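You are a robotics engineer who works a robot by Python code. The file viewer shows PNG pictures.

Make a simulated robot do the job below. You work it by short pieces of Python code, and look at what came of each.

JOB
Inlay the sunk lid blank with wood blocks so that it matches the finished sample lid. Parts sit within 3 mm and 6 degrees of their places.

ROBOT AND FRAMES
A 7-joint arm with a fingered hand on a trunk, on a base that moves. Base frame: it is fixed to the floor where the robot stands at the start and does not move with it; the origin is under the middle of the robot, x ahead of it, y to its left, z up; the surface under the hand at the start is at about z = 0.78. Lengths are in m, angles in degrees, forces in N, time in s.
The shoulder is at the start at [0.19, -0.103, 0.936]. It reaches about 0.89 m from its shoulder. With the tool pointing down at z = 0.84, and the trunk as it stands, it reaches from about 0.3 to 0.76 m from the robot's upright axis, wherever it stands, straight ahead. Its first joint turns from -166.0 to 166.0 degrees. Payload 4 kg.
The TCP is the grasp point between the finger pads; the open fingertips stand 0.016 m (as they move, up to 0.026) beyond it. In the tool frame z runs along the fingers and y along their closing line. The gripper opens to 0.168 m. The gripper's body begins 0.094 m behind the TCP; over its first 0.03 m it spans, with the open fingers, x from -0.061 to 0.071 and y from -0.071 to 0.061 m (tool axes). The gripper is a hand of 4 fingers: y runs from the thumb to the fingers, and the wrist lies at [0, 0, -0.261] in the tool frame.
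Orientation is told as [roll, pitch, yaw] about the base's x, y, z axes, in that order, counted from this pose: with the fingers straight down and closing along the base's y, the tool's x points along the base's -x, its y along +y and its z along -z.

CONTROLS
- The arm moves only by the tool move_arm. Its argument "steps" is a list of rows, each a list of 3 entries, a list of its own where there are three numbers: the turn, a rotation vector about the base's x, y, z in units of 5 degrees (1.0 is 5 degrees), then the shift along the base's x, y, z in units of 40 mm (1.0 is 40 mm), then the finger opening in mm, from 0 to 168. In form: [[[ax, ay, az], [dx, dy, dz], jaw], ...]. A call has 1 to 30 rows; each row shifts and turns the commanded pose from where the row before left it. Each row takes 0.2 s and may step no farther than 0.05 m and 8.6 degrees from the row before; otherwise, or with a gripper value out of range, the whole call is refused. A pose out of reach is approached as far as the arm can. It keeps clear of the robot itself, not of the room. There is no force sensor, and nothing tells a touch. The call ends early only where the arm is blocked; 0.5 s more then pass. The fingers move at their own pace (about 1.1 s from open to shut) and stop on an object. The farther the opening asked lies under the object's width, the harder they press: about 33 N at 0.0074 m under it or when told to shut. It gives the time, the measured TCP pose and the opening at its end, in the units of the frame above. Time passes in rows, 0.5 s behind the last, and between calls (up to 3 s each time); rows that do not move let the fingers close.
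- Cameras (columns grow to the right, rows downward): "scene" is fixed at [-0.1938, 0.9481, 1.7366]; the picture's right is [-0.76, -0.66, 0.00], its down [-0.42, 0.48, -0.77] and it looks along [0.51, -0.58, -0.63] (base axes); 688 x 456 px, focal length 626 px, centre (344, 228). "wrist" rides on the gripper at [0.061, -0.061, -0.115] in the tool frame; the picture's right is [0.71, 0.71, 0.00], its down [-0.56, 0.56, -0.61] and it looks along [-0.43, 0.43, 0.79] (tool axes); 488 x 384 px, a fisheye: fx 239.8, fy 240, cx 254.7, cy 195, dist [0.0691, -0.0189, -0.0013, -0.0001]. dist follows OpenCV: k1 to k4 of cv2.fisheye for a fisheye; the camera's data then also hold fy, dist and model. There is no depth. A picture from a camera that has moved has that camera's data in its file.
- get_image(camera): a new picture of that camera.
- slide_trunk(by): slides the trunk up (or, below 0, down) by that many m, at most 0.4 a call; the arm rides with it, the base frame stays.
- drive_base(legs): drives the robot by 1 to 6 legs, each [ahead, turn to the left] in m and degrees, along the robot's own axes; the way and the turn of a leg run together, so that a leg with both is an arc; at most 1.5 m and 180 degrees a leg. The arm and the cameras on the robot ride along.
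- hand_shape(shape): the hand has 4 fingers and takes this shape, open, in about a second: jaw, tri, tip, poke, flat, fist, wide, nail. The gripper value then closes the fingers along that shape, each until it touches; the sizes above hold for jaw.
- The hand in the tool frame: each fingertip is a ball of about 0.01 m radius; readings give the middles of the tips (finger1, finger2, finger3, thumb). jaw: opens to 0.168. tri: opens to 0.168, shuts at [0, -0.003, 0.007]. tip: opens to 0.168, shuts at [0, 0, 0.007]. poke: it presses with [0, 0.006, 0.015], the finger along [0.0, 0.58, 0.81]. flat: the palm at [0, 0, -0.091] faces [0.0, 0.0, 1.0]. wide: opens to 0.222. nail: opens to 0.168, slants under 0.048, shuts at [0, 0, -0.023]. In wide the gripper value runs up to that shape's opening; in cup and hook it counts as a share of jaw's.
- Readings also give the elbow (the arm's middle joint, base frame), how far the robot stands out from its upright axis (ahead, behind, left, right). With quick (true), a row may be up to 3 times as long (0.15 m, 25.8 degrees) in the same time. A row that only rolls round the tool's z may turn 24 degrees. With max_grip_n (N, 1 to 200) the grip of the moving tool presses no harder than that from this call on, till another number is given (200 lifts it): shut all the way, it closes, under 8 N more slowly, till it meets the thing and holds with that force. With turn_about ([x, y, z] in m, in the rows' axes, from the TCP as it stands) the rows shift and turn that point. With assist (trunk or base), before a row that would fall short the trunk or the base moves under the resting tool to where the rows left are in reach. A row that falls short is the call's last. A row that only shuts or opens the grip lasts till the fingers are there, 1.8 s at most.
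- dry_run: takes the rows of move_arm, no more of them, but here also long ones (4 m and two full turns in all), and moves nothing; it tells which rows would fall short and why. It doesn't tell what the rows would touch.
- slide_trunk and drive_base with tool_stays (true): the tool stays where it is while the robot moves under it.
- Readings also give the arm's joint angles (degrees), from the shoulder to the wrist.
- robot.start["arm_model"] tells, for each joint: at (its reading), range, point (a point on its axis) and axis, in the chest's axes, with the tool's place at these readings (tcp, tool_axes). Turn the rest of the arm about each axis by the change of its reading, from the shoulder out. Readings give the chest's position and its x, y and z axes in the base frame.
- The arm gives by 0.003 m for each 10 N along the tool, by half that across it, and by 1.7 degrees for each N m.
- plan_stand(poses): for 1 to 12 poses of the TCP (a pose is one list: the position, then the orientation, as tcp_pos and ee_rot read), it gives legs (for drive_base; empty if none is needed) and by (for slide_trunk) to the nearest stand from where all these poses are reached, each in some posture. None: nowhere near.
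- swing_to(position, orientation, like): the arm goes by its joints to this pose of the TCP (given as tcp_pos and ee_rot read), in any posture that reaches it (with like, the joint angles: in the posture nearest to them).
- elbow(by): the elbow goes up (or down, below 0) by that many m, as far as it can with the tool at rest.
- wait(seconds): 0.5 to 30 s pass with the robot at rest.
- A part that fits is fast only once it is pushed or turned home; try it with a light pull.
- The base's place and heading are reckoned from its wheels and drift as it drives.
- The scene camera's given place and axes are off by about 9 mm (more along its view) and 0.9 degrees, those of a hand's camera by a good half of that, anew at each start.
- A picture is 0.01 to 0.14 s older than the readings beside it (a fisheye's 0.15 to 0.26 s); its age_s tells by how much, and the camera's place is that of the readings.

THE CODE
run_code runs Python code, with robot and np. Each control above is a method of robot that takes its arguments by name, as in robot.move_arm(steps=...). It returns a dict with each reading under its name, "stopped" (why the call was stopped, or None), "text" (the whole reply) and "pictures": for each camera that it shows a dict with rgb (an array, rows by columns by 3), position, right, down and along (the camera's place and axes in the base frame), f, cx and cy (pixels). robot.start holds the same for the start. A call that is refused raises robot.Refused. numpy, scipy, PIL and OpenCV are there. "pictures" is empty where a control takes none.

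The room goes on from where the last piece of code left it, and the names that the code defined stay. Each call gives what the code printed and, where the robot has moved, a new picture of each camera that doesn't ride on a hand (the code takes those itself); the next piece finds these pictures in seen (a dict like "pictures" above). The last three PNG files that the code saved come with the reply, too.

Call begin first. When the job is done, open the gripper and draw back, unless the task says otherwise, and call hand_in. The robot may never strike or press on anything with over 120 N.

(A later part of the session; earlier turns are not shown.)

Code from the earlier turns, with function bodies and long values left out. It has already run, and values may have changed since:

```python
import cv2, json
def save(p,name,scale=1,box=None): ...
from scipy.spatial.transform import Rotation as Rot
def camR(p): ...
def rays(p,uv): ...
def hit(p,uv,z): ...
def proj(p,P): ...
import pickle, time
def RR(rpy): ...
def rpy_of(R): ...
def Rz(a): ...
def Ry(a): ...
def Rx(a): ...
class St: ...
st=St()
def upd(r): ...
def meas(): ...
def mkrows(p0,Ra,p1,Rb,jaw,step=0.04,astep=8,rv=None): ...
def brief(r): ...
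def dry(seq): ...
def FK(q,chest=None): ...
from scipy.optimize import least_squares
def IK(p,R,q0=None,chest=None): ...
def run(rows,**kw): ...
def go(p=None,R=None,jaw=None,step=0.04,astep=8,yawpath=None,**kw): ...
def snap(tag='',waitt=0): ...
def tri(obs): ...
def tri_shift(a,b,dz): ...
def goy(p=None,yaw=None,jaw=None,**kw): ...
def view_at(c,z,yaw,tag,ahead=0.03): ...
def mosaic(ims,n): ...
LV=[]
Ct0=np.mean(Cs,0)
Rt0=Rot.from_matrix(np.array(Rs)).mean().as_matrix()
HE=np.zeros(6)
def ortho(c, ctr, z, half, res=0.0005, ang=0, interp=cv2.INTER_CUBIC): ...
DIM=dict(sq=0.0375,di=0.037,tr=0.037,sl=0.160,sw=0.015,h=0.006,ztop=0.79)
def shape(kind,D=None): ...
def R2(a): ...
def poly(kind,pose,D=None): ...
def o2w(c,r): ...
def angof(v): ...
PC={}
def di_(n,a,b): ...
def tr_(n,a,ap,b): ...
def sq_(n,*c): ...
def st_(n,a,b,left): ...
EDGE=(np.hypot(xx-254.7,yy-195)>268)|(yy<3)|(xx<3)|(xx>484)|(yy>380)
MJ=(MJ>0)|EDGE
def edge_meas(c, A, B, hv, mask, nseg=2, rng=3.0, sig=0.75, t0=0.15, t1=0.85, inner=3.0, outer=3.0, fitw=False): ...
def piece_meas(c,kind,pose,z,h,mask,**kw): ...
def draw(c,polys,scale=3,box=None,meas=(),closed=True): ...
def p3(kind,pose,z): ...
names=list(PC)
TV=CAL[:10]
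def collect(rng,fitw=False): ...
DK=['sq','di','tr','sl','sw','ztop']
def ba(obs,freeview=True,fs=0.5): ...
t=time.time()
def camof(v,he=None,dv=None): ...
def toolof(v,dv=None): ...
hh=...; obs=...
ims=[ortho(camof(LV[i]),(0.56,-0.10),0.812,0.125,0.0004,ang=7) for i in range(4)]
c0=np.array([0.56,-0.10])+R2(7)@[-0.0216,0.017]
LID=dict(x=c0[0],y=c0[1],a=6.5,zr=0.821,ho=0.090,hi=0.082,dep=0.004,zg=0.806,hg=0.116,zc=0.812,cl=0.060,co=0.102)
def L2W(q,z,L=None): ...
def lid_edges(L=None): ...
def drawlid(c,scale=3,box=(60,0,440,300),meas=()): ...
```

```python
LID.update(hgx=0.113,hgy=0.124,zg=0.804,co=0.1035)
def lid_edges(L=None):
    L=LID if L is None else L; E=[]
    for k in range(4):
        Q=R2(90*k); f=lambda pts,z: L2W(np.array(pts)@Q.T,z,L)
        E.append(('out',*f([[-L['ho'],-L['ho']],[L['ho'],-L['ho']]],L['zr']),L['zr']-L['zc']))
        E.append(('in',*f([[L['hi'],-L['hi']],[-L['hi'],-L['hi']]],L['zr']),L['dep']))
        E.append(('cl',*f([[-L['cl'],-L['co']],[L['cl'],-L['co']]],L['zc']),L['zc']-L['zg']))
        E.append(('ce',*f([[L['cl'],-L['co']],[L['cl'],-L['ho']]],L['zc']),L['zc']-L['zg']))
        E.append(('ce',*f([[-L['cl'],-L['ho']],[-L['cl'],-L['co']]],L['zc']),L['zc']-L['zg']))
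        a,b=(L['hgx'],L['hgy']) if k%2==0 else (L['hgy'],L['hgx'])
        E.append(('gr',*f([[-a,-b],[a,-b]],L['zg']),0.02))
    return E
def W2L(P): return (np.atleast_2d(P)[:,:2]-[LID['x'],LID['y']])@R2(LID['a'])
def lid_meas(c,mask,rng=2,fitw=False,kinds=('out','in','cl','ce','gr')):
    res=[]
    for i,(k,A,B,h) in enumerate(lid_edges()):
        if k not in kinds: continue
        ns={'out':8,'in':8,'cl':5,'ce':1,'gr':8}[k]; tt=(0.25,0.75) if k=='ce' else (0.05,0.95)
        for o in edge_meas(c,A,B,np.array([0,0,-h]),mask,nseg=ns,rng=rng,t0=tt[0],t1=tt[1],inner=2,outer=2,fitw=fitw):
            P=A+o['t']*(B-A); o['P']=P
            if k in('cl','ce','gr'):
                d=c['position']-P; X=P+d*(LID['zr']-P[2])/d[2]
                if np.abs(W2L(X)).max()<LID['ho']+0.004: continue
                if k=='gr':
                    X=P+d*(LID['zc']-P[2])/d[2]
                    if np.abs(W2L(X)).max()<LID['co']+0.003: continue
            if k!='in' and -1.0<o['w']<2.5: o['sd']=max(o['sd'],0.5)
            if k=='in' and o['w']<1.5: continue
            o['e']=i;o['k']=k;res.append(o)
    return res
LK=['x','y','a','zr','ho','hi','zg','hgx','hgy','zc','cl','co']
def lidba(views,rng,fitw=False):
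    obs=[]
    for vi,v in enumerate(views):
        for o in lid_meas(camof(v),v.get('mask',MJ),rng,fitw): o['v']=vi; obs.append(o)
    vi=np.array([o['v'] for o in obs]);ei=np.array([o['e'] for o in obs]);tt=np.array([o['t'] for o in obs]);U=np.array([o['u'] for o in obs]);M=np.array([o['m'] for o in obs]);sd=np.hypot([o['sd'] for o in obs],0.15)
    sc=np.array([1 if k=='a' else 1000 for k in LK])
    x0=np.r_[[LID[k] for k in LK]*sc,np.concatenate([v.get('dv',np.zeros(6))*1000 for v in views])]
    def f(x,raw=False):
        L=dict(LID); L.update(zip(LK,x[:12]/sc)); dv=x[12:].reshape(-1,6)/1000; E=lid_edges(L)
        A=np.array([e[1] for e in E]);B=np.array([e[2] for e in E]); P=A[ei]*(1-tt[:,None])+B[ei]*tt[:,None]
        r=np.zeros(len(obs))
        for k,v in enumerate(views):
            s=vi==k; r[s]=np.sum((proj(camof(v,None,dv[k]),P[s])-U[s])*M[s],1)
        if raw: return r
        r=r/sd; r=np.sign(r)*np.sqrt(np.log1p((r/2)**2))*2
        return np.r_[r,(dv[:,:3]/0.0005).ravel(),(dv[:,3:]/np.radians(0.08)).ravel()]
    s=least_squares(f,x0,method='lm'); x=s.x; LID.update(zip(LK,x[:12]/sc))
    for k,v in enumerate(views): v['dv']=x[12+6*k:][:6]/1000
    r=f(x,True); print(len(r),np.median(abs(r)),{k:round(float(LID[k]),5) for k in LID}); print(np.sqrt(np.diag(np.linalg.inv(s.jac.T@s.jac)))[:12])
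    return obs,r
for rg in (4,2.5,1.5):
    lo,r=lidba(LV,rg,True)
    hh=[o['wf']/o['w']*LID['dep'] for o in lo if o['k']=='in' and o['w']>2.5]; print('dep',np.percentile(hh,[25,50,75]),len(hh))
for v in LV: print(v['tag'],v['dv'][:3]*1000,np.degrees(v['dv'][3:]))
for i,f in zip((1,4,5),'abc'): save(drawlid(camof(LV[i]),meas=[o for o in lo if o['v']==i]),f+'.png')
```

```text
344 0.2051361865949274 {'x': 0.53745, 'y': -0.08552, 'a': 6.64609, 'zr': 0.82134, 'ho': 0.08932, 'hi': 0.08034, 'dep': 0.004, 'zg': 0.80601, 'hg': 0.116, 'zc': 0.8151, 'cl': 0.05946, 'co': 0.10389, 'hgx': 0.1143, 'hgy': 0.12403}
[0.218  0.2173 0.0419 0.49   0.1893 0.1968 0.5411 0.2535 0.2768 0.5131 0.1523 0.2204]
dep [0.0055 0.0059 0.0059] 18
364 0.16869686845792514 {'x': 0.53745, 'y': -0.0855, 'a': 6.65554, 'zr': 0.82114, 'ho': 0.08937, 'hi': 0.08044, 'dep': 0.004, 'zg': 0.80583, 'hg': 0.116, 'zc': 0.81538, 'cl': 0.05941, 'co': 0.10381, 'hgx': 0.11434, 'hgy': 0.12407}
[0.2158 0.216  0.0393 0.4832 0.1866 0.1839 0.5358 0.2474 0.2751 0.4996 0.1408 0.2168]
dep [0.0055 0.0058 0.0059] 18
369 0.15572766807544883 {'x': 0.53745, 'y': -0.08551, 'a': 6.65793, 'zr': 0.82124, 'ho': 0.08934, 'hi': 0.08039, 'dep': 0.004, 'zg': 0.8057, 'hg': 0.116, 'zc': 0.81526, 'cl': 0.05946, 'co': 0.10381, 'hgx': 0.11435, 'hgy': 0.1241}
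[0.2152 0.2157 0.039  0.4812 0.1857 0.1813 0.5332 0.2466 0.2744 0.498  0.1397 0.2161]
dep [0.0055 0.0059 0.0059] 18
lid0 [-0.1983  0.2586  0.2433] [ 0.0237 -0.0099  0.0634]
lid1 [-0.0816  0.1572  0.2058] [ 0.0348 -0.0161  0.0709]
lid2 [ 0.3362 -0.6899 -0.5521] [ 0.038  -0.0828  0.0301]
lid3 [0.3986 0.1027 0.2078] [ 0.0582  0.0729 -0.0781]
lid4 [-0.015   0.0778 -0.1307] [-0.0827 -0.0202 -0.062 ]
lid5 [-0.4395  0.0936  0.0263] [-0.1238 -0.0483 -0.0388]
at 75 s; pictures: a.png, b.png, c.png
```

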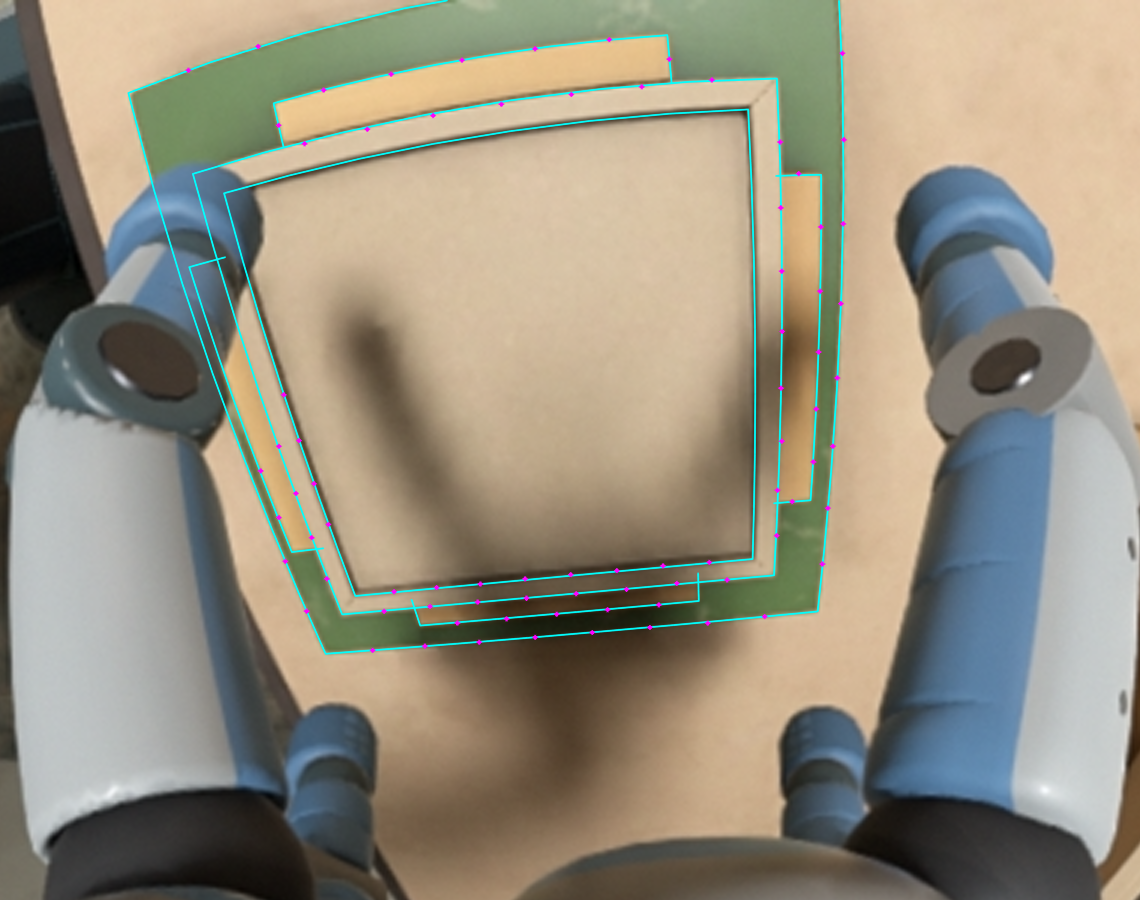

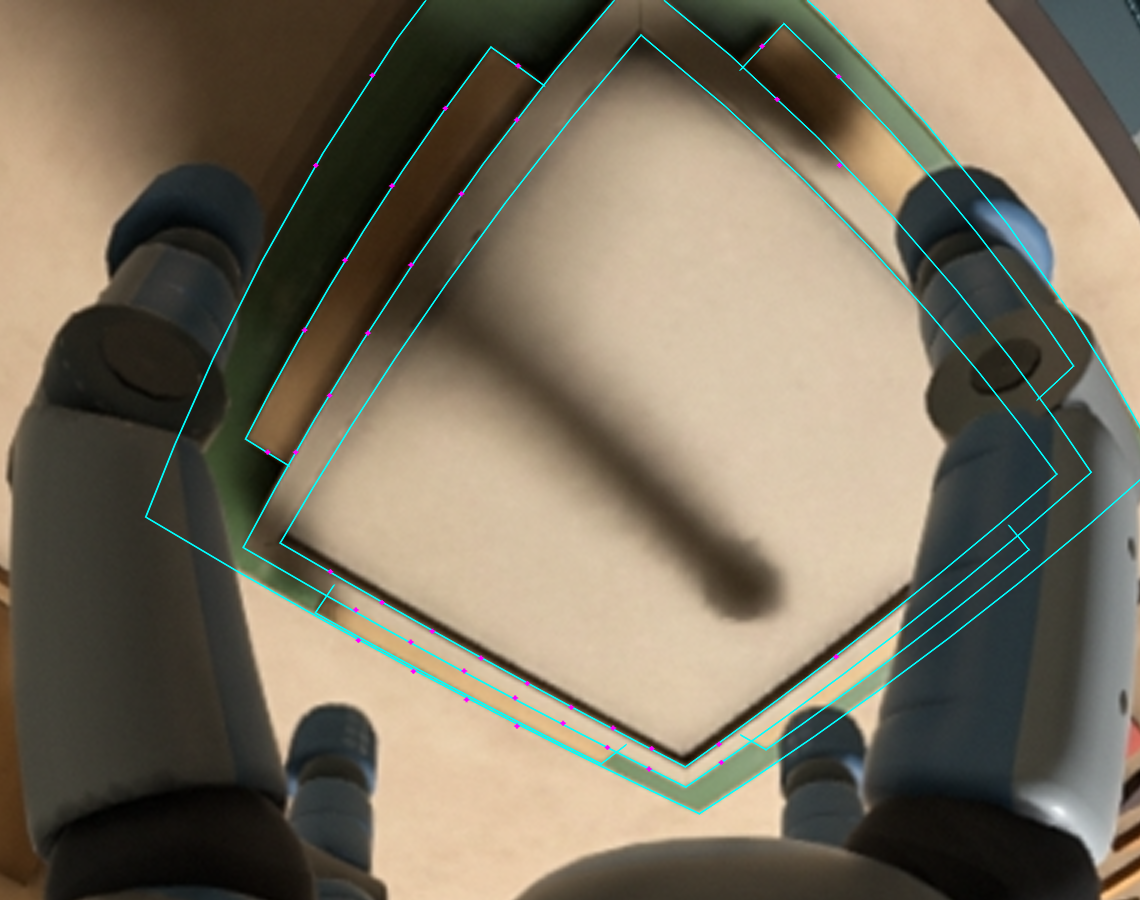

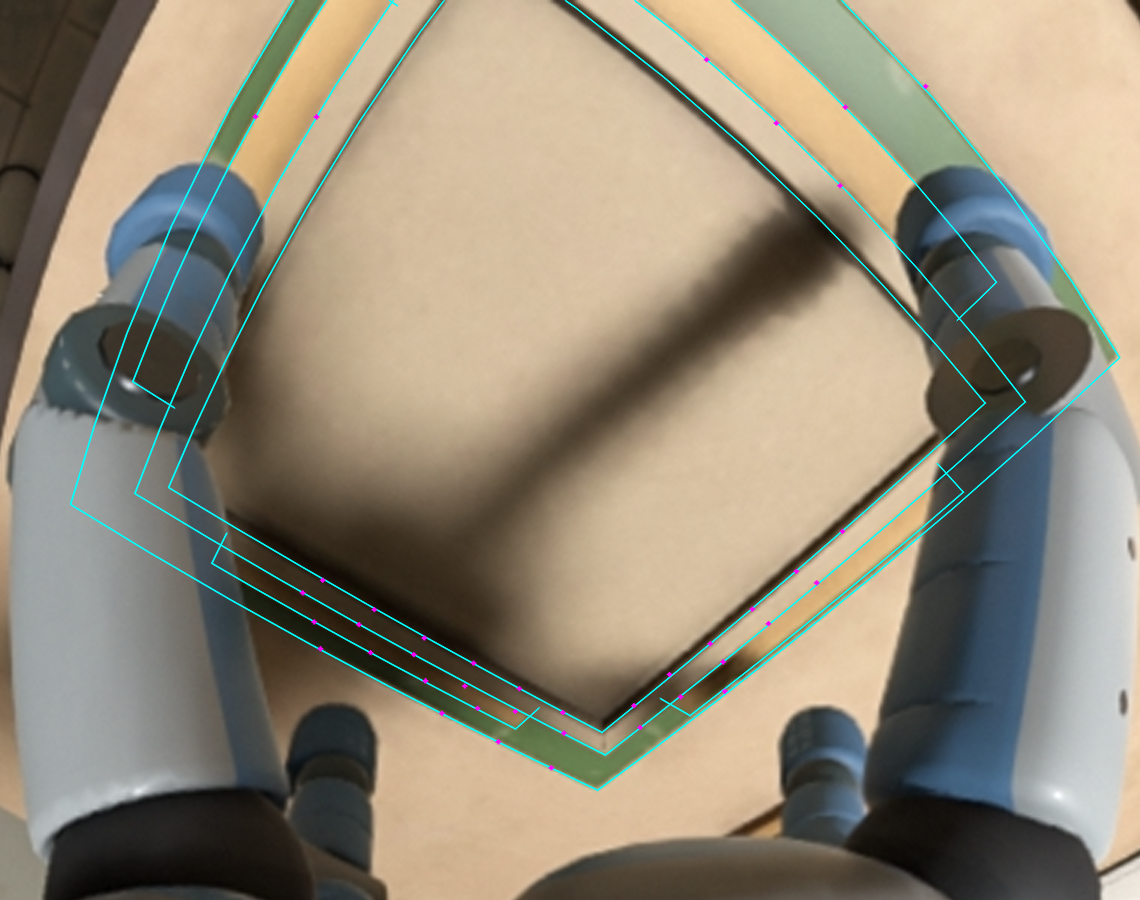

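```python
LID['dep']=0.006
for rg in (1.5,1.5):
    lo,r=lidba(LV,rg,True)
    hh=[o['wf']/o['w']*LID['dep'] for o in lo if o['k']=='in' and o['w']>2.5]; print('dep',np.percentile(hh,[25,50,75]),len(hh))
r=goy([0.47,0.12,0.93],-45); brief(r)
r=upd(robot.hand_shape(shape='nail')); print(r['text'])
ims=[];sims=[]
for j in (80,60,48,37,26,15,0):
    r=go(jaw=j); v=snap('nail%d'%j,0.5); print(j,st.r['gripper_width'],st.r['fingertips'],st.r['tcp_pos']); ims.append(v)
    s=robot.get_image(camera='scene')['pictures']['scene']; u=proj(s,st.p)[0].astype(int)
    sims.append(cv2.resize(s['rgb'][u[1]-60:u[1]+30,u[0]-55:u[0]+55],None,fx=4,fy=4,interpolation=cv2.INTER_CUBIC))
save(mosaic(ims[1:],3),'a.png'); save(mosaic(sims[1:],3),'b.png')
```

```text
412 0.12568062370993305 {'x': 0.53738, 'y': -0.08548, 'a': 6.66917, 'zr': 0.821, 'ho': 0.08945, 'hi': 0.08102, 'dep': 0.006, 'zg': 0.80545, 'hg': 0.116, 'zc': 0.81503, 'cl': 0.05954, 'co': 0.10389, 'hgx': 0.11445, 'hgy': 0.1242}
[0.214  0.2152 0.0377 0.4779 0.1843 0.1702 0.5315 0.2463 0.2744 0.4971 0.1389 0.2159]
dep [0.0053 0.0056 0.0061] 55
410 0.12286117937644053 {'x': 0.53739, 'y': -0.08548, 'a': 6.67219, 'zr': 0.821, 'ho': 0.08945, 'hi': 0.08104, 'dep': 0.006, 'zg': 0.8055, 'hg': 0.116, 'zc': 0.81501, 'cl': 0.05954, 'co': 0.10389, 'hgx': 0.11444, 'hgy': 0.12419}
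[0.214  0.2151 0.0377 0.4778 0.1843 0.17   0.5318 0.2463 0.2743 0.4972 0.139  0.2158]
dep [0.0053 0.0058 0.0061] 55
t 76.6 tcp [0.4698, 0.1195, 0.929] rot [-0.2, -0.1, -45.3] w 0.168 j [30.5, -74.5, 5.3, 127.5, 0.2, 47.3, -0.8] stop None
time_s: 77.5
tcp_pos: [0.4699, 0.1193, 0.9289]
ee_rot: [-0.1, 0.0, -45.4]
gripper_width: 0.168
shape: nail
fingertips: [[0.1213, 0.0, -0.0105], [0.0003, 0.0935, 0.0062], [-0.1208, 0.0, -0.0095], [-0.0001, -0.0937, 0.0072]]
joint angles: [30.6, -74.3, 5.4, 127.5, 0.1, 47.2, -0.8]
elbow: [0.2989, -0.0422, 1.3579]
trunk travel left (down, up): [-0.585, 0.005]
robot x, y, heading: [0.0543, -0.002, 0.1]
stands out: [0.516, 0.255, 0.267, 0.267]
chest position: [0.0545, 0.0011, 1.1014]
chest axes: [[1.0, 0.0005, 0.0], [-0.0005, 1.0, -0.0001], [0.0, 0.0001, 1.0]]
80 0.0788 [[0.1253, 0.0004, -0.0135], [-0.0001, 0.0491, 0.0066], [-0.1245, -0.0003, -0.0129], [-0.0006, -0.0491, 0.0069]] [0.4699, 0.1193, 0.9289]
60 0.0599 [[0.1237, -0.0001, -0.0128], [0.0004, 0.0397, -0.0076], [-0.1251, 0.0003, -0.0127], [0.0001, -0.0402, -0.0077]] [0.4699, 0.1193, 0.9289]
48 0.0482 [[0.1237, -0.0001, -0.0128], [-0.0005, 0.033, -0.0227], [-0.1251, 0.0003, -0.0127], [0.0004, -0.032, -0.0225]] [0.4699, 0.1194, 0.9289]
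37 0.0366 [[0.1237, -0.0001, -0.0128], [-0.0002, 0.0282, -0.0236], [-0.1251, 0.0003, -0.0127], [0.0003, -0.0273, -0.0232]] [0.4699, 0.1194, 0.9289]
26 0.0253 [[0.1239, 0.0001, -0.0124], [0.0006, 0.0216, -0.0238], [-0.1236, 0.0001, -0.0131], [-0.0008, -0.0219, -0.0229]] [0.4699, 0.1193, 0.9289]
15 0.0147 [[0.1239, 0.0001, -0.0124], [0.0002, 0.0169, -0.0231], [-0.1251, 0.0, -0.0135], [0.0001, -0.0168, -0.0233]] [0.4699, 0.1194, 0.9289]
0 0.0 [[0.1101, -0.0002, -0.0014], [-0.0005, 0.0063, -0.0247], [-0.1096, 0.0, -0.0022], [0.0001, -0.0062, -0.0256]] [0.4699, 0.1193, 0.9289]
at 89 s; pictures: scene, a.png, b.png
```

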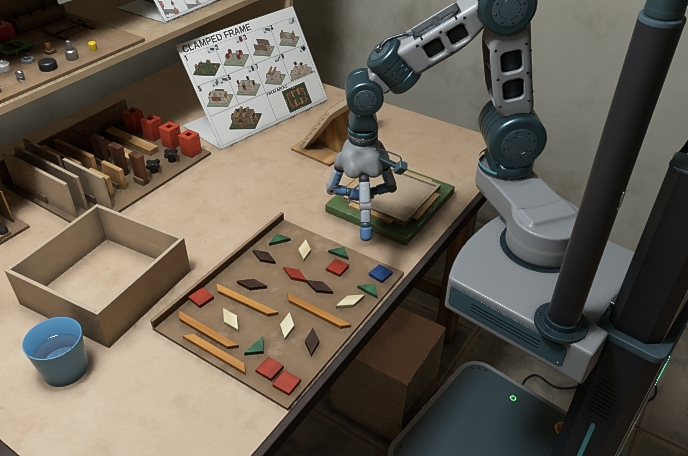

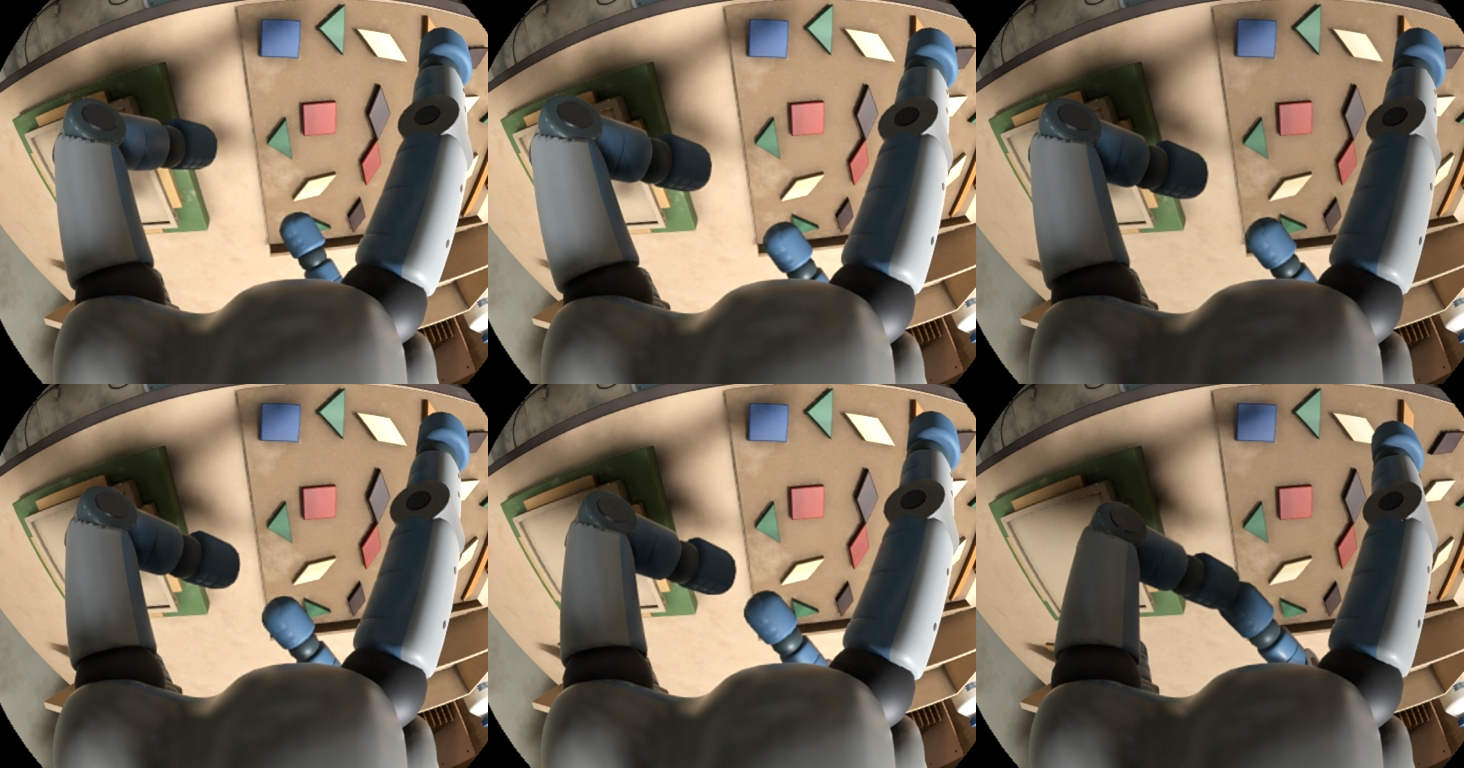

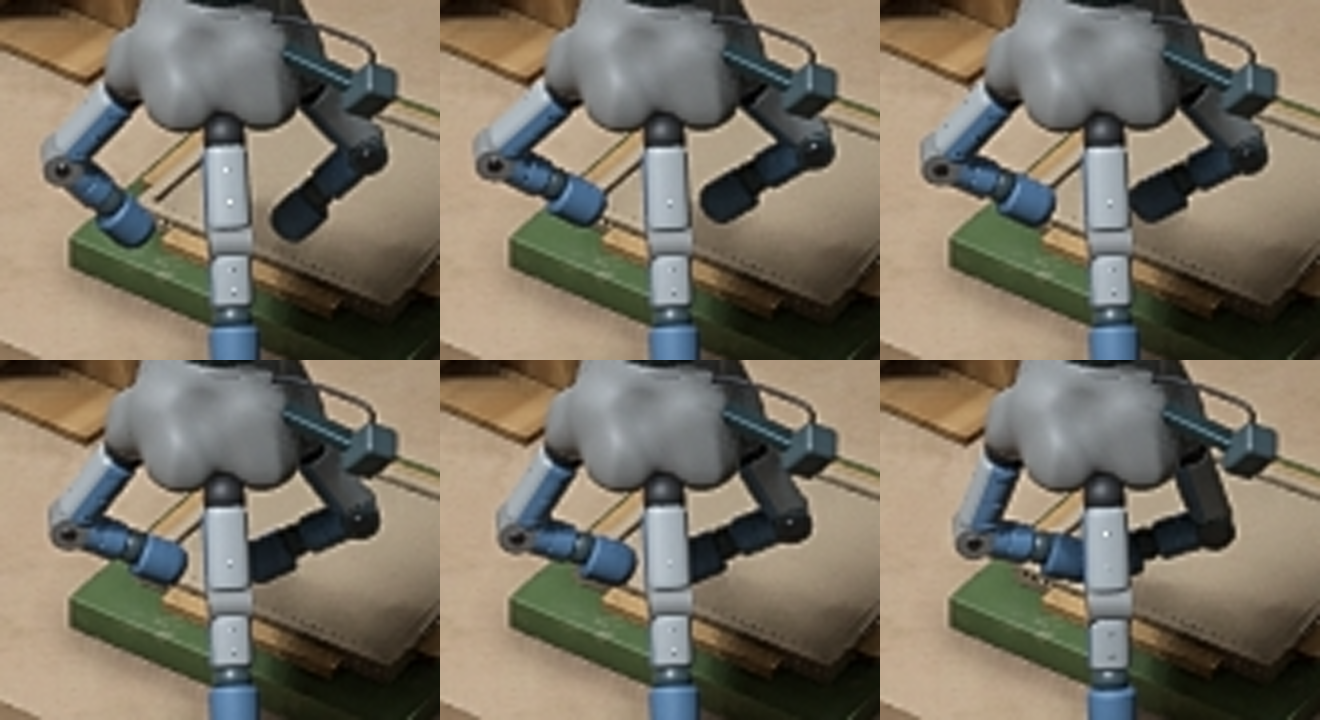

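```python
r=goy([0.47,0.12,0.95],-45,jaw=100)
def scrop(P=None,sc=4,b=(55,60,55,30)):
    s=robot.get_image(camera='scene')['pictures']['scene']; u=proj(s,st.p if P is None else P)[0].astype(int)
    return cv2.resize(s['rgb'][u[1]-b[1]:u[1]+b[3],u[0]-b[0]:u[0]+b[2]],None,fx=sc,fy=sc,interpolation=cv2.INTER_CUBIC)
ims=[];sims=[]
for sh in ('tip','tri'):
    r=upd(robot.hand_shape(shape=sh))
    for j in (48,26,12):
        r=go(jaw=j); v=snap('%s%d'%(sh,j),0.5); print(sh,j,st.r['gripper_width'],st.r['fingertips']); ims.append(v); sims.append(scrop())
save(mosaic(ims,3),'a.png'); save(mosaic(sims,3),'b.png')
```

```text
tip 48 0.0478 [[0.124, -0.0001, -0.0121], [-0.0001, 0.0324, 0.0071], [-0.1243, -0.0001, -0.012], [-0.0005, -0.0324, 0.0073]]
tip 26 0.0272 [[0.124, -0.0001, -0.0121], [-0.0002, 0.0225, 0.006], [-0.1239, 0.001, -0.0128], [-0.0006, -0.0223, 0.0056]]
tip 12 0.012 [[0.1235, -0.0001, -0.0132], [-0.0003, 0.0156, 0.0061], [-0.1243, 0.0005, -0.0121], [0.0004, -0.0155, 0.0073]]
tri 48 0.0474 [[0.0338, -0.0004, 0.0062], [0.0, 0.0344, 0.0073], [-0.0348, -0.0003, 0.0069], [-0.0004, -0.0339, 0.0071]]
tri 26 0.0248 [[0.0217, 0.0008, 0.0067], [-0.0005, 0.0221, 0.0072], [-0.0219, -0.0001, 0.0076], [-0.0001, -0.0225, 0.007]]
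tri 12 0.013 [[0.0146, -0.0005, 0.0072], [0.0, 0.0151, 0.0065], [-0.015, -0.0004, 0.0063], [0.0, -0.015, 0.0062]]
at 105 s; pictures: scene, a.png, b.png
```

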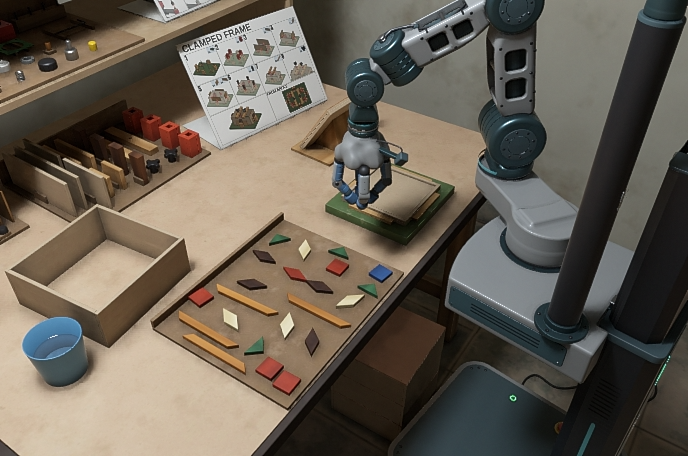

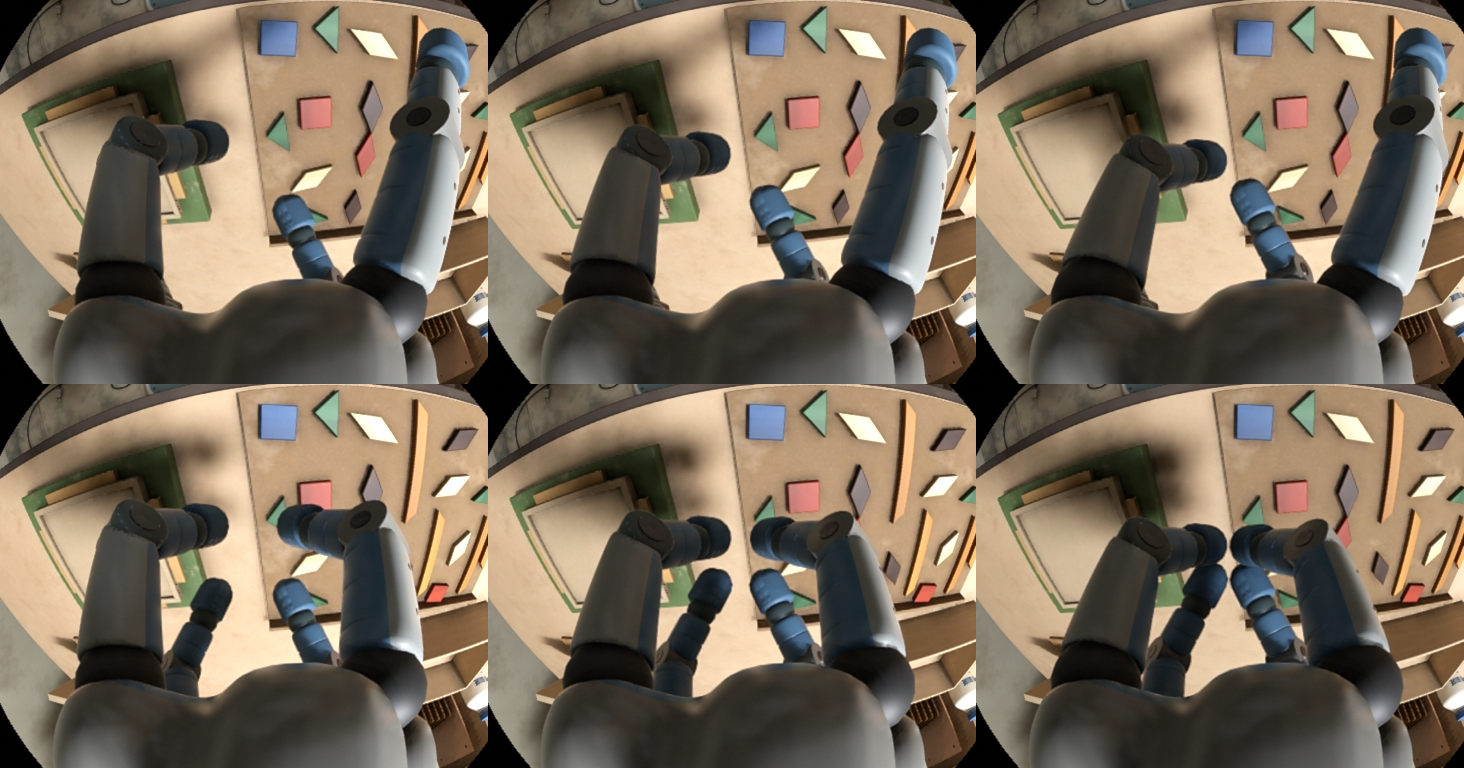

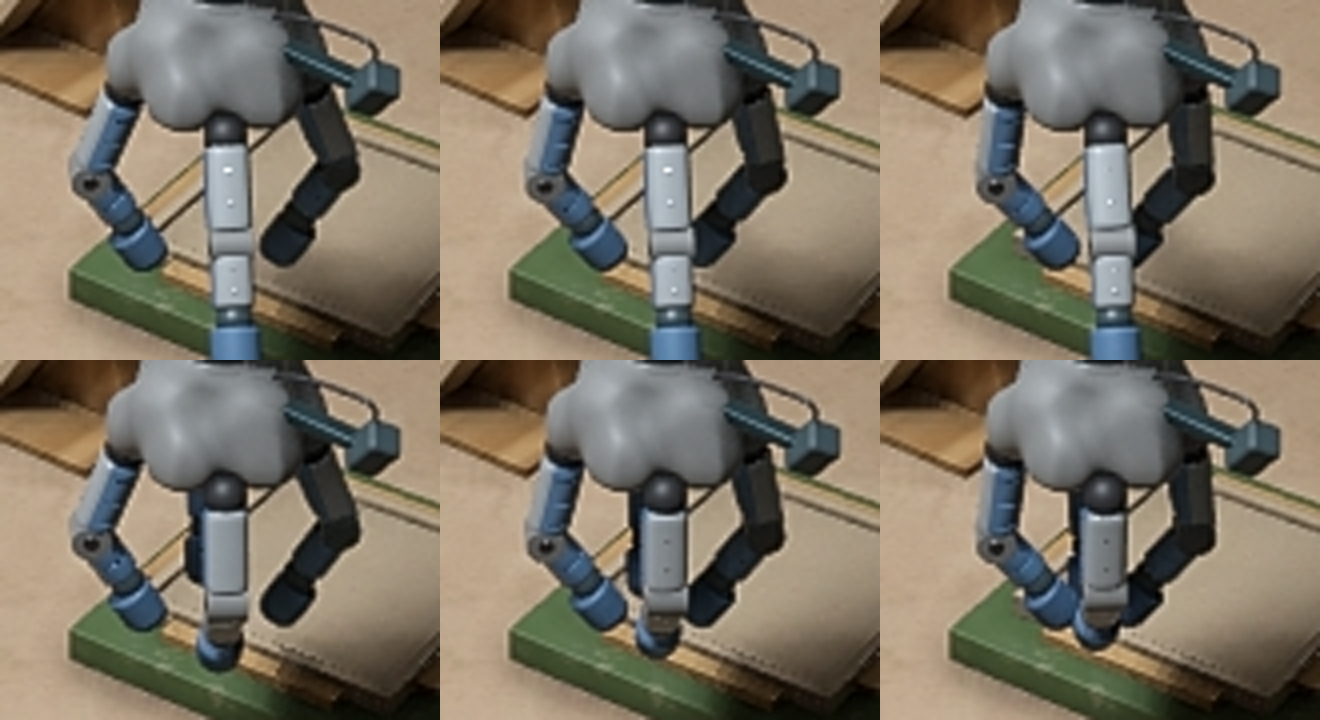

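```python
r=upd(robot.hand_shape(shape='tip')); r=go(jaw=26)
def tipmask(v,m=3):
    t=np.array(v['tips']); M=np.zeros((384,488),np.uint8)
    ya,yb=-t[3,1]*1000,t[1,1]*1000
    def ip(y,vals): 
        ys=np.array([32.4,22.4,15.5]); vals=np.array(vals,float); return tuple(int(round(np.polyval(np.polyfit(ys,vals[:,k],1),y))) for k in (0,1))
    kn=ip(ya,[(140,140),(158,148),(171,157)]); tp=ip(ya,[(206,141),(220,154),(229,161)]); t2=ip(yb,[(291,212),(282,203),(274,197)])
    cv2.line(M,kn,tp,1,2*(23+m)); cv2.circle(M,kn,28+m,1,-1); cv2.line(M,(kn[0]-8,kn[1]+15),(120,270),1,2*(34+m)); cv2.circle(M,(120,280),46+m,1,-1)
    cv2.line(M,t2,(322,275),1,2*(19+m))
    cv2.fillPoly(M,[np.array([(416,24),(476,24),(476,130),(460,260),(440,384),(50,384),(60,295),(160,290),(215,306),(255,277),(345,272),(360,200),(387,115),(411,80)],np.int32)],1)
    return (M>0)|EDGE
def localize(v,mask=None,rngs=(2.5,1.2),kinds=('out','in','cl','ce','gr'),extra=None,verbose=False):
    mask=tipmask(v) if mask is None else mask
    v['dv']=np.zeros(6)
    for rg in rngs:
        ob=lid_meas(camof(v),mask,rg,kinds=kinds)
        if len(ob)<3: return None
        P=np.array([o['P'] for o in ob]);U=np.array([o['u'] for o in ob]);M=np.array([o['m'] for o in ob]);sd=np.hypot([o['sd'] for o in ob],0.2)
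        def f(x):
            r=np.sum((proj(camof(v,None,x/1000),P)-U)*M,1)/sd; r=np.sign(r)*np.sqrt(np.log1p((r/2)**2))*2
            return np.r_[r,x[:3]/0.8,x[3:]/(1000*np.radians(0.07))]
        s=least_squares(f,v['dv']*1000,method='lm'); v['dv']=s.x/1000
    v['lob']=ob; v['sd']=np.sqrt(np.diag(np.linalg.inv(s.jac.T@s.jac)))
    return toolof(v)[0]
r=goy([LID['x'],LID['y'],0.90],-40); r=goy([LID['x'],LID['y'],0.845]); 
for z in (0.845,0.840,0.838,0.836,0.835,0.834,0.833,0.832):
    goy([LID['x'],LID['y'],z]); v=snap('touch',0.5); p=localize(v)
    print(z,'read',v['tcp'],'vis-cmd',(p-st.p)*1000,v['sd'][:3],len(v['lob']),v['tips'][1],v['tips'][3],st.r['gripper_width'])
im=drawlid(camof(v),2,(0,0,488,384),v['lob']); 
mk=cv2.resize(tipmask(v).astype(np.uint8),None,fx=2,fy=2); im[cv2.morphologyEx(mk,cv2.MORPH_GRADIENT,np.ones((2,2)))>0]=255
save(im,'a.png')
```

```text
0.845 read [ 0.536  -0.088   0.8441] vis-cmd [-0.3595 -1.3821  0.3081] [0.1045 0.109  0.0747] 38 [-0.0001, 0.0224, 0.0063] [-0.0004, -0.0216, 0.0054] 0.0264
0.84 read [ 0.5376 -0.0868  0.8396] vis-cmd [ 0.5077 -0.6449  0.2162] [0.1105 0.1155 0.0771] 36 [-0.0001, 0.0224, 0.0063] [-0.0004, -0.0216, 0.0054] 0.0264
0.838 read [ 0.5378 -0.0859  0.8372] vis-cmd [ 0.4206 -0.6953  0.1468] [0.1084 0.1155 0.0774] 35 [-0.0001, 0.0224, 0.0063] [-0.0004, -0.0216, 0.0054] 0.0264
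0.836 read [ 0.5362 -0.0852  0.836 ] vis-cmd [-0.2763  0.0459  0.099 ] [0.0987 0.1128 0.0749] 36 [-0.0001, 0.0224, 0.0063] [-0.0004, -0.0216, 0.0054] 0.0264
0.835 read [ 0.5364 -0.0856  0.8345] vis-cmd [-0.2246  0.0554  0.0563] [0.0982 0.1119 0.0731] 37 [-0.0001, 0.0224, 0.0063] [-0.0004, -0.0216, 0.0054] 0.0264
0.834 read [ 0.5365 -0.0854  0.8341] vis-cmd [-0.1202  0.1407  0.6504] [0.0995 0.1122 0.0741] 37 [-0.0001, 0.0224, 0.0063] [-0.0004, -0.0216, 0.0054] 0.027
0.833 read [ 0.5364 -0.0855  0.8342] vis-cmd [-0.1181  0.0883  1.8704] [0.0991 0.1119 0.0736] 37 [0.0001, 0.0222, 0.0061] [0.0007, -0.0217, 0.0074] 0.0262
0.832 read [ 0.5363 -0.0856  0.8342] vis-cmd [-0.2821 -0.0375  2.768 ] [0.0987 0.1151 0.0833] 36 [0.0001, 0.0222, 0.0061] [0.0007, -0.0217, 0.0074] 0.0266
at 120 s; pictures: scene, a.png
```

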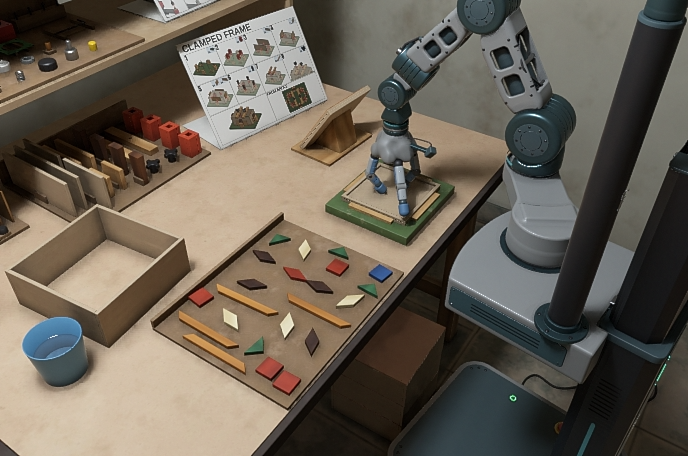

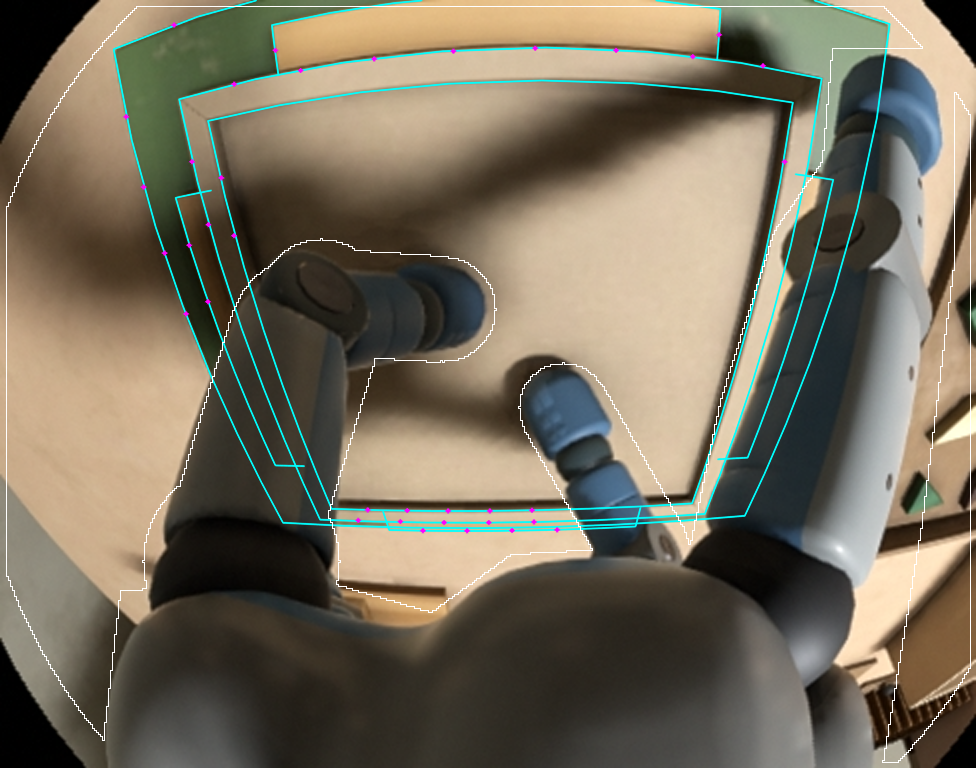

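```python
goy([LID['x'],LID['y'],0.89])
TIP=0.0195; DIM['h']=0.0085; ZT=DIM['ztop']; ZF=0.8153; ZL=ZF+DIM['h']
def segd(p,V):
    d=[]; ins=True
    for i in range(len(V)):
        a,b=V[i],V[(i+1)%len(V)]; e=b-a; t=np.clip((p-a)@e/(e@e),0,1); d.append(np.linalg.norm(p-a-t*e))
        if e[0]*(p-a)[1]-e[1]*(p-a)[0]<0: ins=False
    return -min(d) if ins else min(d)
# grasps: local centre, local angle of closing line, width
def grasps(kind):
    if kind=='sq': return [((0,0),a,DIM['sq']) for a in (0,90,180,270)]
    if kind=='st': return [((0,0),a,DIM['sw']) for a in (90,270)]
    if kind=='di': return [((0,0),a,DIM['di']*np.sin(np.pi/4)) for a in (67.5,112.5,247.5,292.5)]
    if kind=='tr':
        b=DIM['tr']/np.sqrt(2); return [((0,b/6),a,b) for a in (90,270)]
ONTRAY=set(names)
c=camof(TV[0]); wall=hit(c,[(206,229),(355,219)],0.787); print('wall foot',wall)
c=camof(TV[1]); print('wall foot',hit(c,[(338,215),(170,226)],0.787),'wall top',hit(c,[(339,222)],0.805),'box foot',hit(c,[(237,250),(330,238)],0.783))
WALL=np.array([[0.6975-0.0,0.14],[0.705,0.141],[0.654,0.565],[0.640,0.563]])
WALL=np.array([[0.679,0.141],[0.687,0.142],[0.637,0.562],[0.629,0.561]])
def clear(n,g,margin=0.005):
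    kind,pose=PC[n]; ctr=pose[:2]+R2(pose[2])@np.array(g[0]); a=pose[2]+g[1]; d=R2(a)@[1,0]; out=[]
    for s in (1,-1):
        best=(1,'')
        for m in ONTRAY:
            if m==n: continue
            V=poly(*PC[m]); dd=min(segd(ctr+s*d*(g[2]/2+margin+0.0095),V)-0.0095,segd(ctr+s*d*(g[2]/2+margin+0.0155),V)-0.007)
            if dd<best[0]: best=(dd,m)
        out.append((round(best[0]*1000,1),best[1]))
    sd=[np.round(ctr+s*0.124*(R2(a)@[0,1]),3).tolist() for s in (1,-1)]
    return out,sd
for n in names:
    if n[0]=='x': continue
    gs=grasps(PC[n][0])
    for g in gs[:len(gs)//2]: print(n,g[1],*clear(n,g))
```

```text
wall foot [[0.6837 0.1433 0.787 ]
 [0.6618 0.3851 0.787 ]]
wall foot [[0.6325 0.5632 0.787 ]
 [0.658  0.2932 0.787 ]] wall top [[0.6304 0.5595 0.805 ]] box foot [[0.7196 0.4011 0.783 ]
 [0.6901 0.5634 0.783 ]]
tA 90 [(np.float64(68.6), 'd1'), (np.float64(29.6), 'd1')] [[0.701, 0.316], [0.583, 0.098]]
tB 90 [(np.float64(48.3), 'q1'), (np.float64(-6.2), 'q1')] [[0.623, 0.173], [0.381, 0.12]]
tC 90 [(np.float64(-9.4), 'xb'), (np.float64(-9.5), 'c2')] [[0.5, 0.2], [0.252, 0.19]]
tD 90 [(np.float64(-4.6), 'q3'), (np.float64(10.8), 's2')] [[0.444, 0.34], [0.43, 0.587]]
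d1 67.5 [(np.float64(22.4), 'tA'), (np.float64(51.1), 'd2')] [[0.739, 0.236], [0.503, 0.31]]
d1 112.5 [(np.float64(2.9), 'tA'), (np.float64(35.4), 'd2')] [[0.731, 0.331], [0.511, 0.215]]
d2 67.5 [(np.float64(38.8), 'd1'), (np.float64(-1.1), 's1')] [[0.7, 0.364], [0.453, 0.339]]
d2 112.5 [(np.float64(39.3), 'd1'), (np.float64(7.0), 's1')] [[0.655, 0.447], [0.498, 0.255]]
d3 67.5 [(np.float64(14.3), 'q1'), (np.float64(15.4), 's4')] [[0.584, 0.238], [0.341, 0.287]]
d3 112.5 [(np.float64(15.8), 'q1'), (np.float64(17.2), 's4')] [[0.566, 0.331], [0.359, 0.194]]
d4 67.5 [(np.float64(47.3), 's4'), (np.float64(10.1), 'c4')] [[0.409, 0.265], [0.334, 0.502]]
d4 112.5 [(np.float64(27.1), 's4'), (np.float64(22.2), 'c4')] [[0.481, 0.326], [0.261, 0.441]]
c1 67.5 [(np.float64(18.3), 'tB'), (np.float64(17.9), 'tA')] [[0.602, 0.079], [0.532, 0.316]]
c1 112.5 [(np.float64(19.5), 'tB'), (np.float64(35.2), 'd1')] [[0.676, 0.138], [0.458, 0.256]]
c2 67.5 [(np.float64(14.9), 'tC'), (np.float64(22.4), 's4')] [[0.471, 0.342], [0.3, 0.162]]
c2 112.5 [(np.float64(3.3), 'd3'), (np.float64(35.0), 'tC')] [[0.382, 0.376], [0.388, 0.128]]
c3 67.5 [(np.float64(19.6), 's1'), (np.float64(11.2), 's2')] [[0.631, 0.372], [0.436, 0.525]]
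c3 112.5 [(np.float64(8.5), 's1'), (np.float64(1.5), 's2')] [[0.657, 0.463], [0.411, 0.434]]
c4 67.5 [(np.float64(9.2), 'd4'), (np.float64(9.8), 's1')] [[0.466, 0.266], [0.407, 0.507]]
c4 112.5 [(np.float64(18.5), 'd4'), (np.float64(16.5), 'tD')] [[0.542, 0.322], [0.33, 0.451]]
q1 0 [(np.float64(-8.6), 'tB'), (np.float64(11.4), 'd3')] [[0.596, 0.208], [0.35, 0.175]]
q1 90 [(np.float64(25.2), 'tB'), (np.float64(28.0), 'xb')] [[0.457, 0.315], [0.49, 0.069]]
q2 0 [(np.float64(-4.3), 's1'), (np.float64(8.3), 's2')] [[0.751, 0.443], [0.503, 0.452]]
q2 90 [(np.float64(44.0), 's1'), (np.float64(16.4), 'c3')] [[0.631, 0.571], [0.623, 0.323]]
q3 0 [(np.float64(25.1), 'q4'), (np.float64(19.6), 'q4')] [[0.51, 0.496], [0.263, 0.469]]
q3 90 [(np.float64(7.8), 'tD'), (np.float64(-18.5), 'q4')] [[0.374, 0.606], [0.4, 0.359]]
q4 0 [(np.float64(17.5), 'q3'), (np.float64(26.4), 'q3')] [[0.463, 0.503], [0.218, 0.466]]
q4 90 [(np.float64(-17.0), 'q3'), (np.float64(50.9), 'q3')] [[0.322, 0.607], [0.359, 0.362]]
s1 90 [(np.float64(7.9), 'c3'), (np.float64(5.0), 'd2')] [[0.43, 0.373], [0.674, 0.416]]
s2 90 [(np.float64(-13.9), 's3'), (np.float64(10.3), 'c3')] [[0.426, 0.486], [0.673, 0.514]]
s3 90 [(np.float64(-14.4), 's2'), (np.float64(32.9), 's2')] [[0.615, 0.537], [0.369, 0.507]]
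s4 90 [(np.float64(17.7), 'd4'), (np.float64(18.3), 'c2')] [[0.296, 0.304], [0.542, 0.334]]
at 120 s; pictures: scene
```

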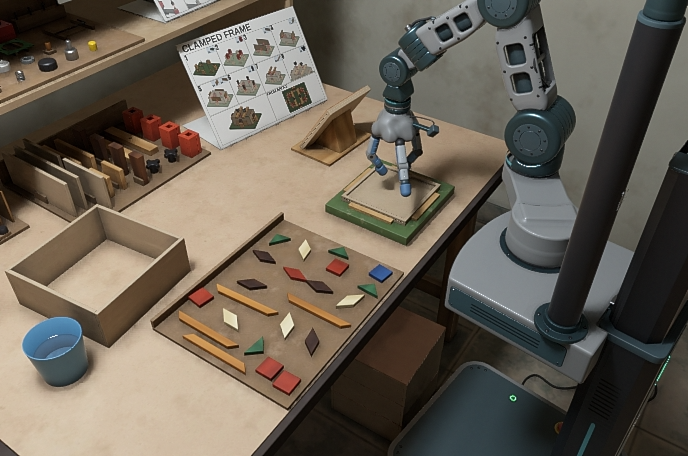

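```python
def V3(kind,t,R): S=shape(kind); return np.c_[S,np.zeros(len(S))]@R.T+t
def meas3(c,kind,t,R,mask,rng,fitw=False,gap=False):
    V=V3(kind,t,R); res=[]; hv=-R[:,2]*DIM['h']
    for i in range(len(V)):
        A,B=V[i],V[(i+1)%len(V)]; L=np.linalg.norm(B-A)
        ns,t0,t1=(12,0.04,0.96) if L>0.1 else ((2,0.25,0.75) if L<0.025 else (5,0.12,0.88))
        for o in (gap_meas if gap else edge_meas)(c,A,B,hv,mask,nseg=ns,t0=t0,t1=t1,rng=rng,inner=2,outer=2,fitw=fitw):
            o['e']=i; S=shape(kind); o['q']=np.r_[S[i]*(1-o['t'])+S[(i+1)%len(S)]*o['t'],0]; res.append(o)
    return res
def fit3(views,kind,t0,R0_,sig=(3,3,0.05,0.05,0.05,3),rngs=(3,1.5),masks=None,gap=False,start=None):
    if isinstance(views,dict): views=[views]
    cs=[camof(v) for v in views]; masks=[v.get('mask') if v.get('mask') is not None else tipmask(v) for v in views] if masks is None else masks
    x=np.zeros(6) if start is None else np.array(start,float); sig=np.array(sig,float)
    T=lambda x:(t0+x[:3]/1000,Rot.from_rotvec(x[3:],degrees=True).as_matrix()@R0_)
    for rg in rngs:
        obs=[meas3(c,kind,*T(x),m,rg,gap=gap) for c,m in zip(cs,masks)]
        dat=[(c,np.array([o['q'] for o in ob]),np.array([o['u'] for o in ob]),np.array([o['m'] for o in ob]),np.hypot([o['sd'] for o in ob],0.2)) for c,ob in zip(cs,obs) if len(ob)]
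        if not dat: return dict(t=t0,R=R0_,x=x,n=0,obs=obs,sd=sig,res=9,pose=np.r_[t0[:2],angof(R0_[:,0])])
        def f(x,raw=False):
            t,R=T(x); rs=[]
            for c,Q,U,M,sd in dat:
                r=np.sum((proj(c,Q@R.T+t)-U)*M,1)
                if not raw: r=r/sd; r=np.sign(r)*np.sqrt(np.log1p((r/2)**2))*2
                rs.append(r)
            return np.concatenate(rs) if raw else np.concatenate(rs+[x/sig])
        s=least_squares(f,x,method='lm'); x=s.x
    t,R=T(x); r=f(x,True)
    return dict(t=t,R=R,x=x,n=len(r),obs=obs,sd=np.sqrt(np.diag(np.linalg.inv(s.jac.T@s.jac))),res=float(np.median(abs(r))),pose=np.r_[t[:2],angof(R[:,0])])
def rel(v,F):
    p,R=toolof(v); return R.T@(F['t']-p),R.T@F['R']
def fmt(F): return 'dx %s sd %s n %d res %.2f'%(np.round(F['x'],2),np.round(F['sd'],2),F['n'],F['res'])
def wrap(a): return (a+180)%360-180
def show(v,kind,F,box=(150,70,350,270),sc=4,i=0): return draw(camof(v),[V3(kind,F['t'],F['R'])],sc,box,F['obs'][i])
HD=St()
def travel(p,yaw,jaw=None,zs=0.90):
    if st.p[2]<zs-1e-4: goy([st.p[0],st.p[1],zs])
    r=goy([p[0],p[1],max(zs,p[2])],yaw,jaw,step=0.045,astep=8.4)
    return r
def hover(n,g,yaw_hint,depth=0.006,margin=10,dz=0.014):
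    kind,pose=PC[n]; ctr=pose[:2]+R2(pose[2])@np.array(g[0]); yaw=pose[2]+g[1]-90; yaw=yaw_hint+wrap(yaw-yaw_hint)
    HD.n=n; HD.kind=kind; HD.g=g; HD.zg=ZT-depth+TIP; HD.open=g[2]*1000+margin
    travel(np.r_[ctr,0.9],yaw,HD.open); goy(np.r_[ctr,HD.zg+dz+0.01]); goy(np.r_[ctr,HD.zg+dz])
def look_tray(verbose=True):
    v=snap('pick_'+HD.n,0.5); kind,pose=PC[HD.n]
    F=fit3(v,kind,np.r_[pose[:2],ZT],Rz(pose[2]),sig=(2,2,0.2,0.05,0.05,2))
    p,R=toolof(v); ctr=F['t'][:2]+R2(F['pose'][2])@np.array(HD.g[0])
    e=ctr-p[:2]; ea=wrap(F['pose'][2]+HD.g[1]-90-v['rot'][2])
    if verbose: print('tray',fmt(F),'err',np.round(e*1000,2),round(ea,2),'w',st.r['gripper_width'])
    HD.v,HD.F=v,F
    return e,ea
hover('s4',grasps('st')[0],0); brief(st.r)
e,ea=look_tray(); save(show(HD.v,'st',HD.F,(0,0,488,384),2),'a.png')
```

```text
t 125.1 tcp [0.4165, 0.3209, 0.8226] rot [0.1, 0.1, 6.5] w 0.0241 j [10.1, -78.2, 35.3, 109.3, -0.2, 35.4, -28.5] stop None
tray dx [ 1.49  0.09 -0.13 -0.01 -0.   -0.15] sd [0.19 0.1  0.18 0.05 0.05 0.08] n 23 res 0.23 err [ 2.3  -0.35] 0.29 w 0.0241
at 126 s; pictures: scene, a.png
```

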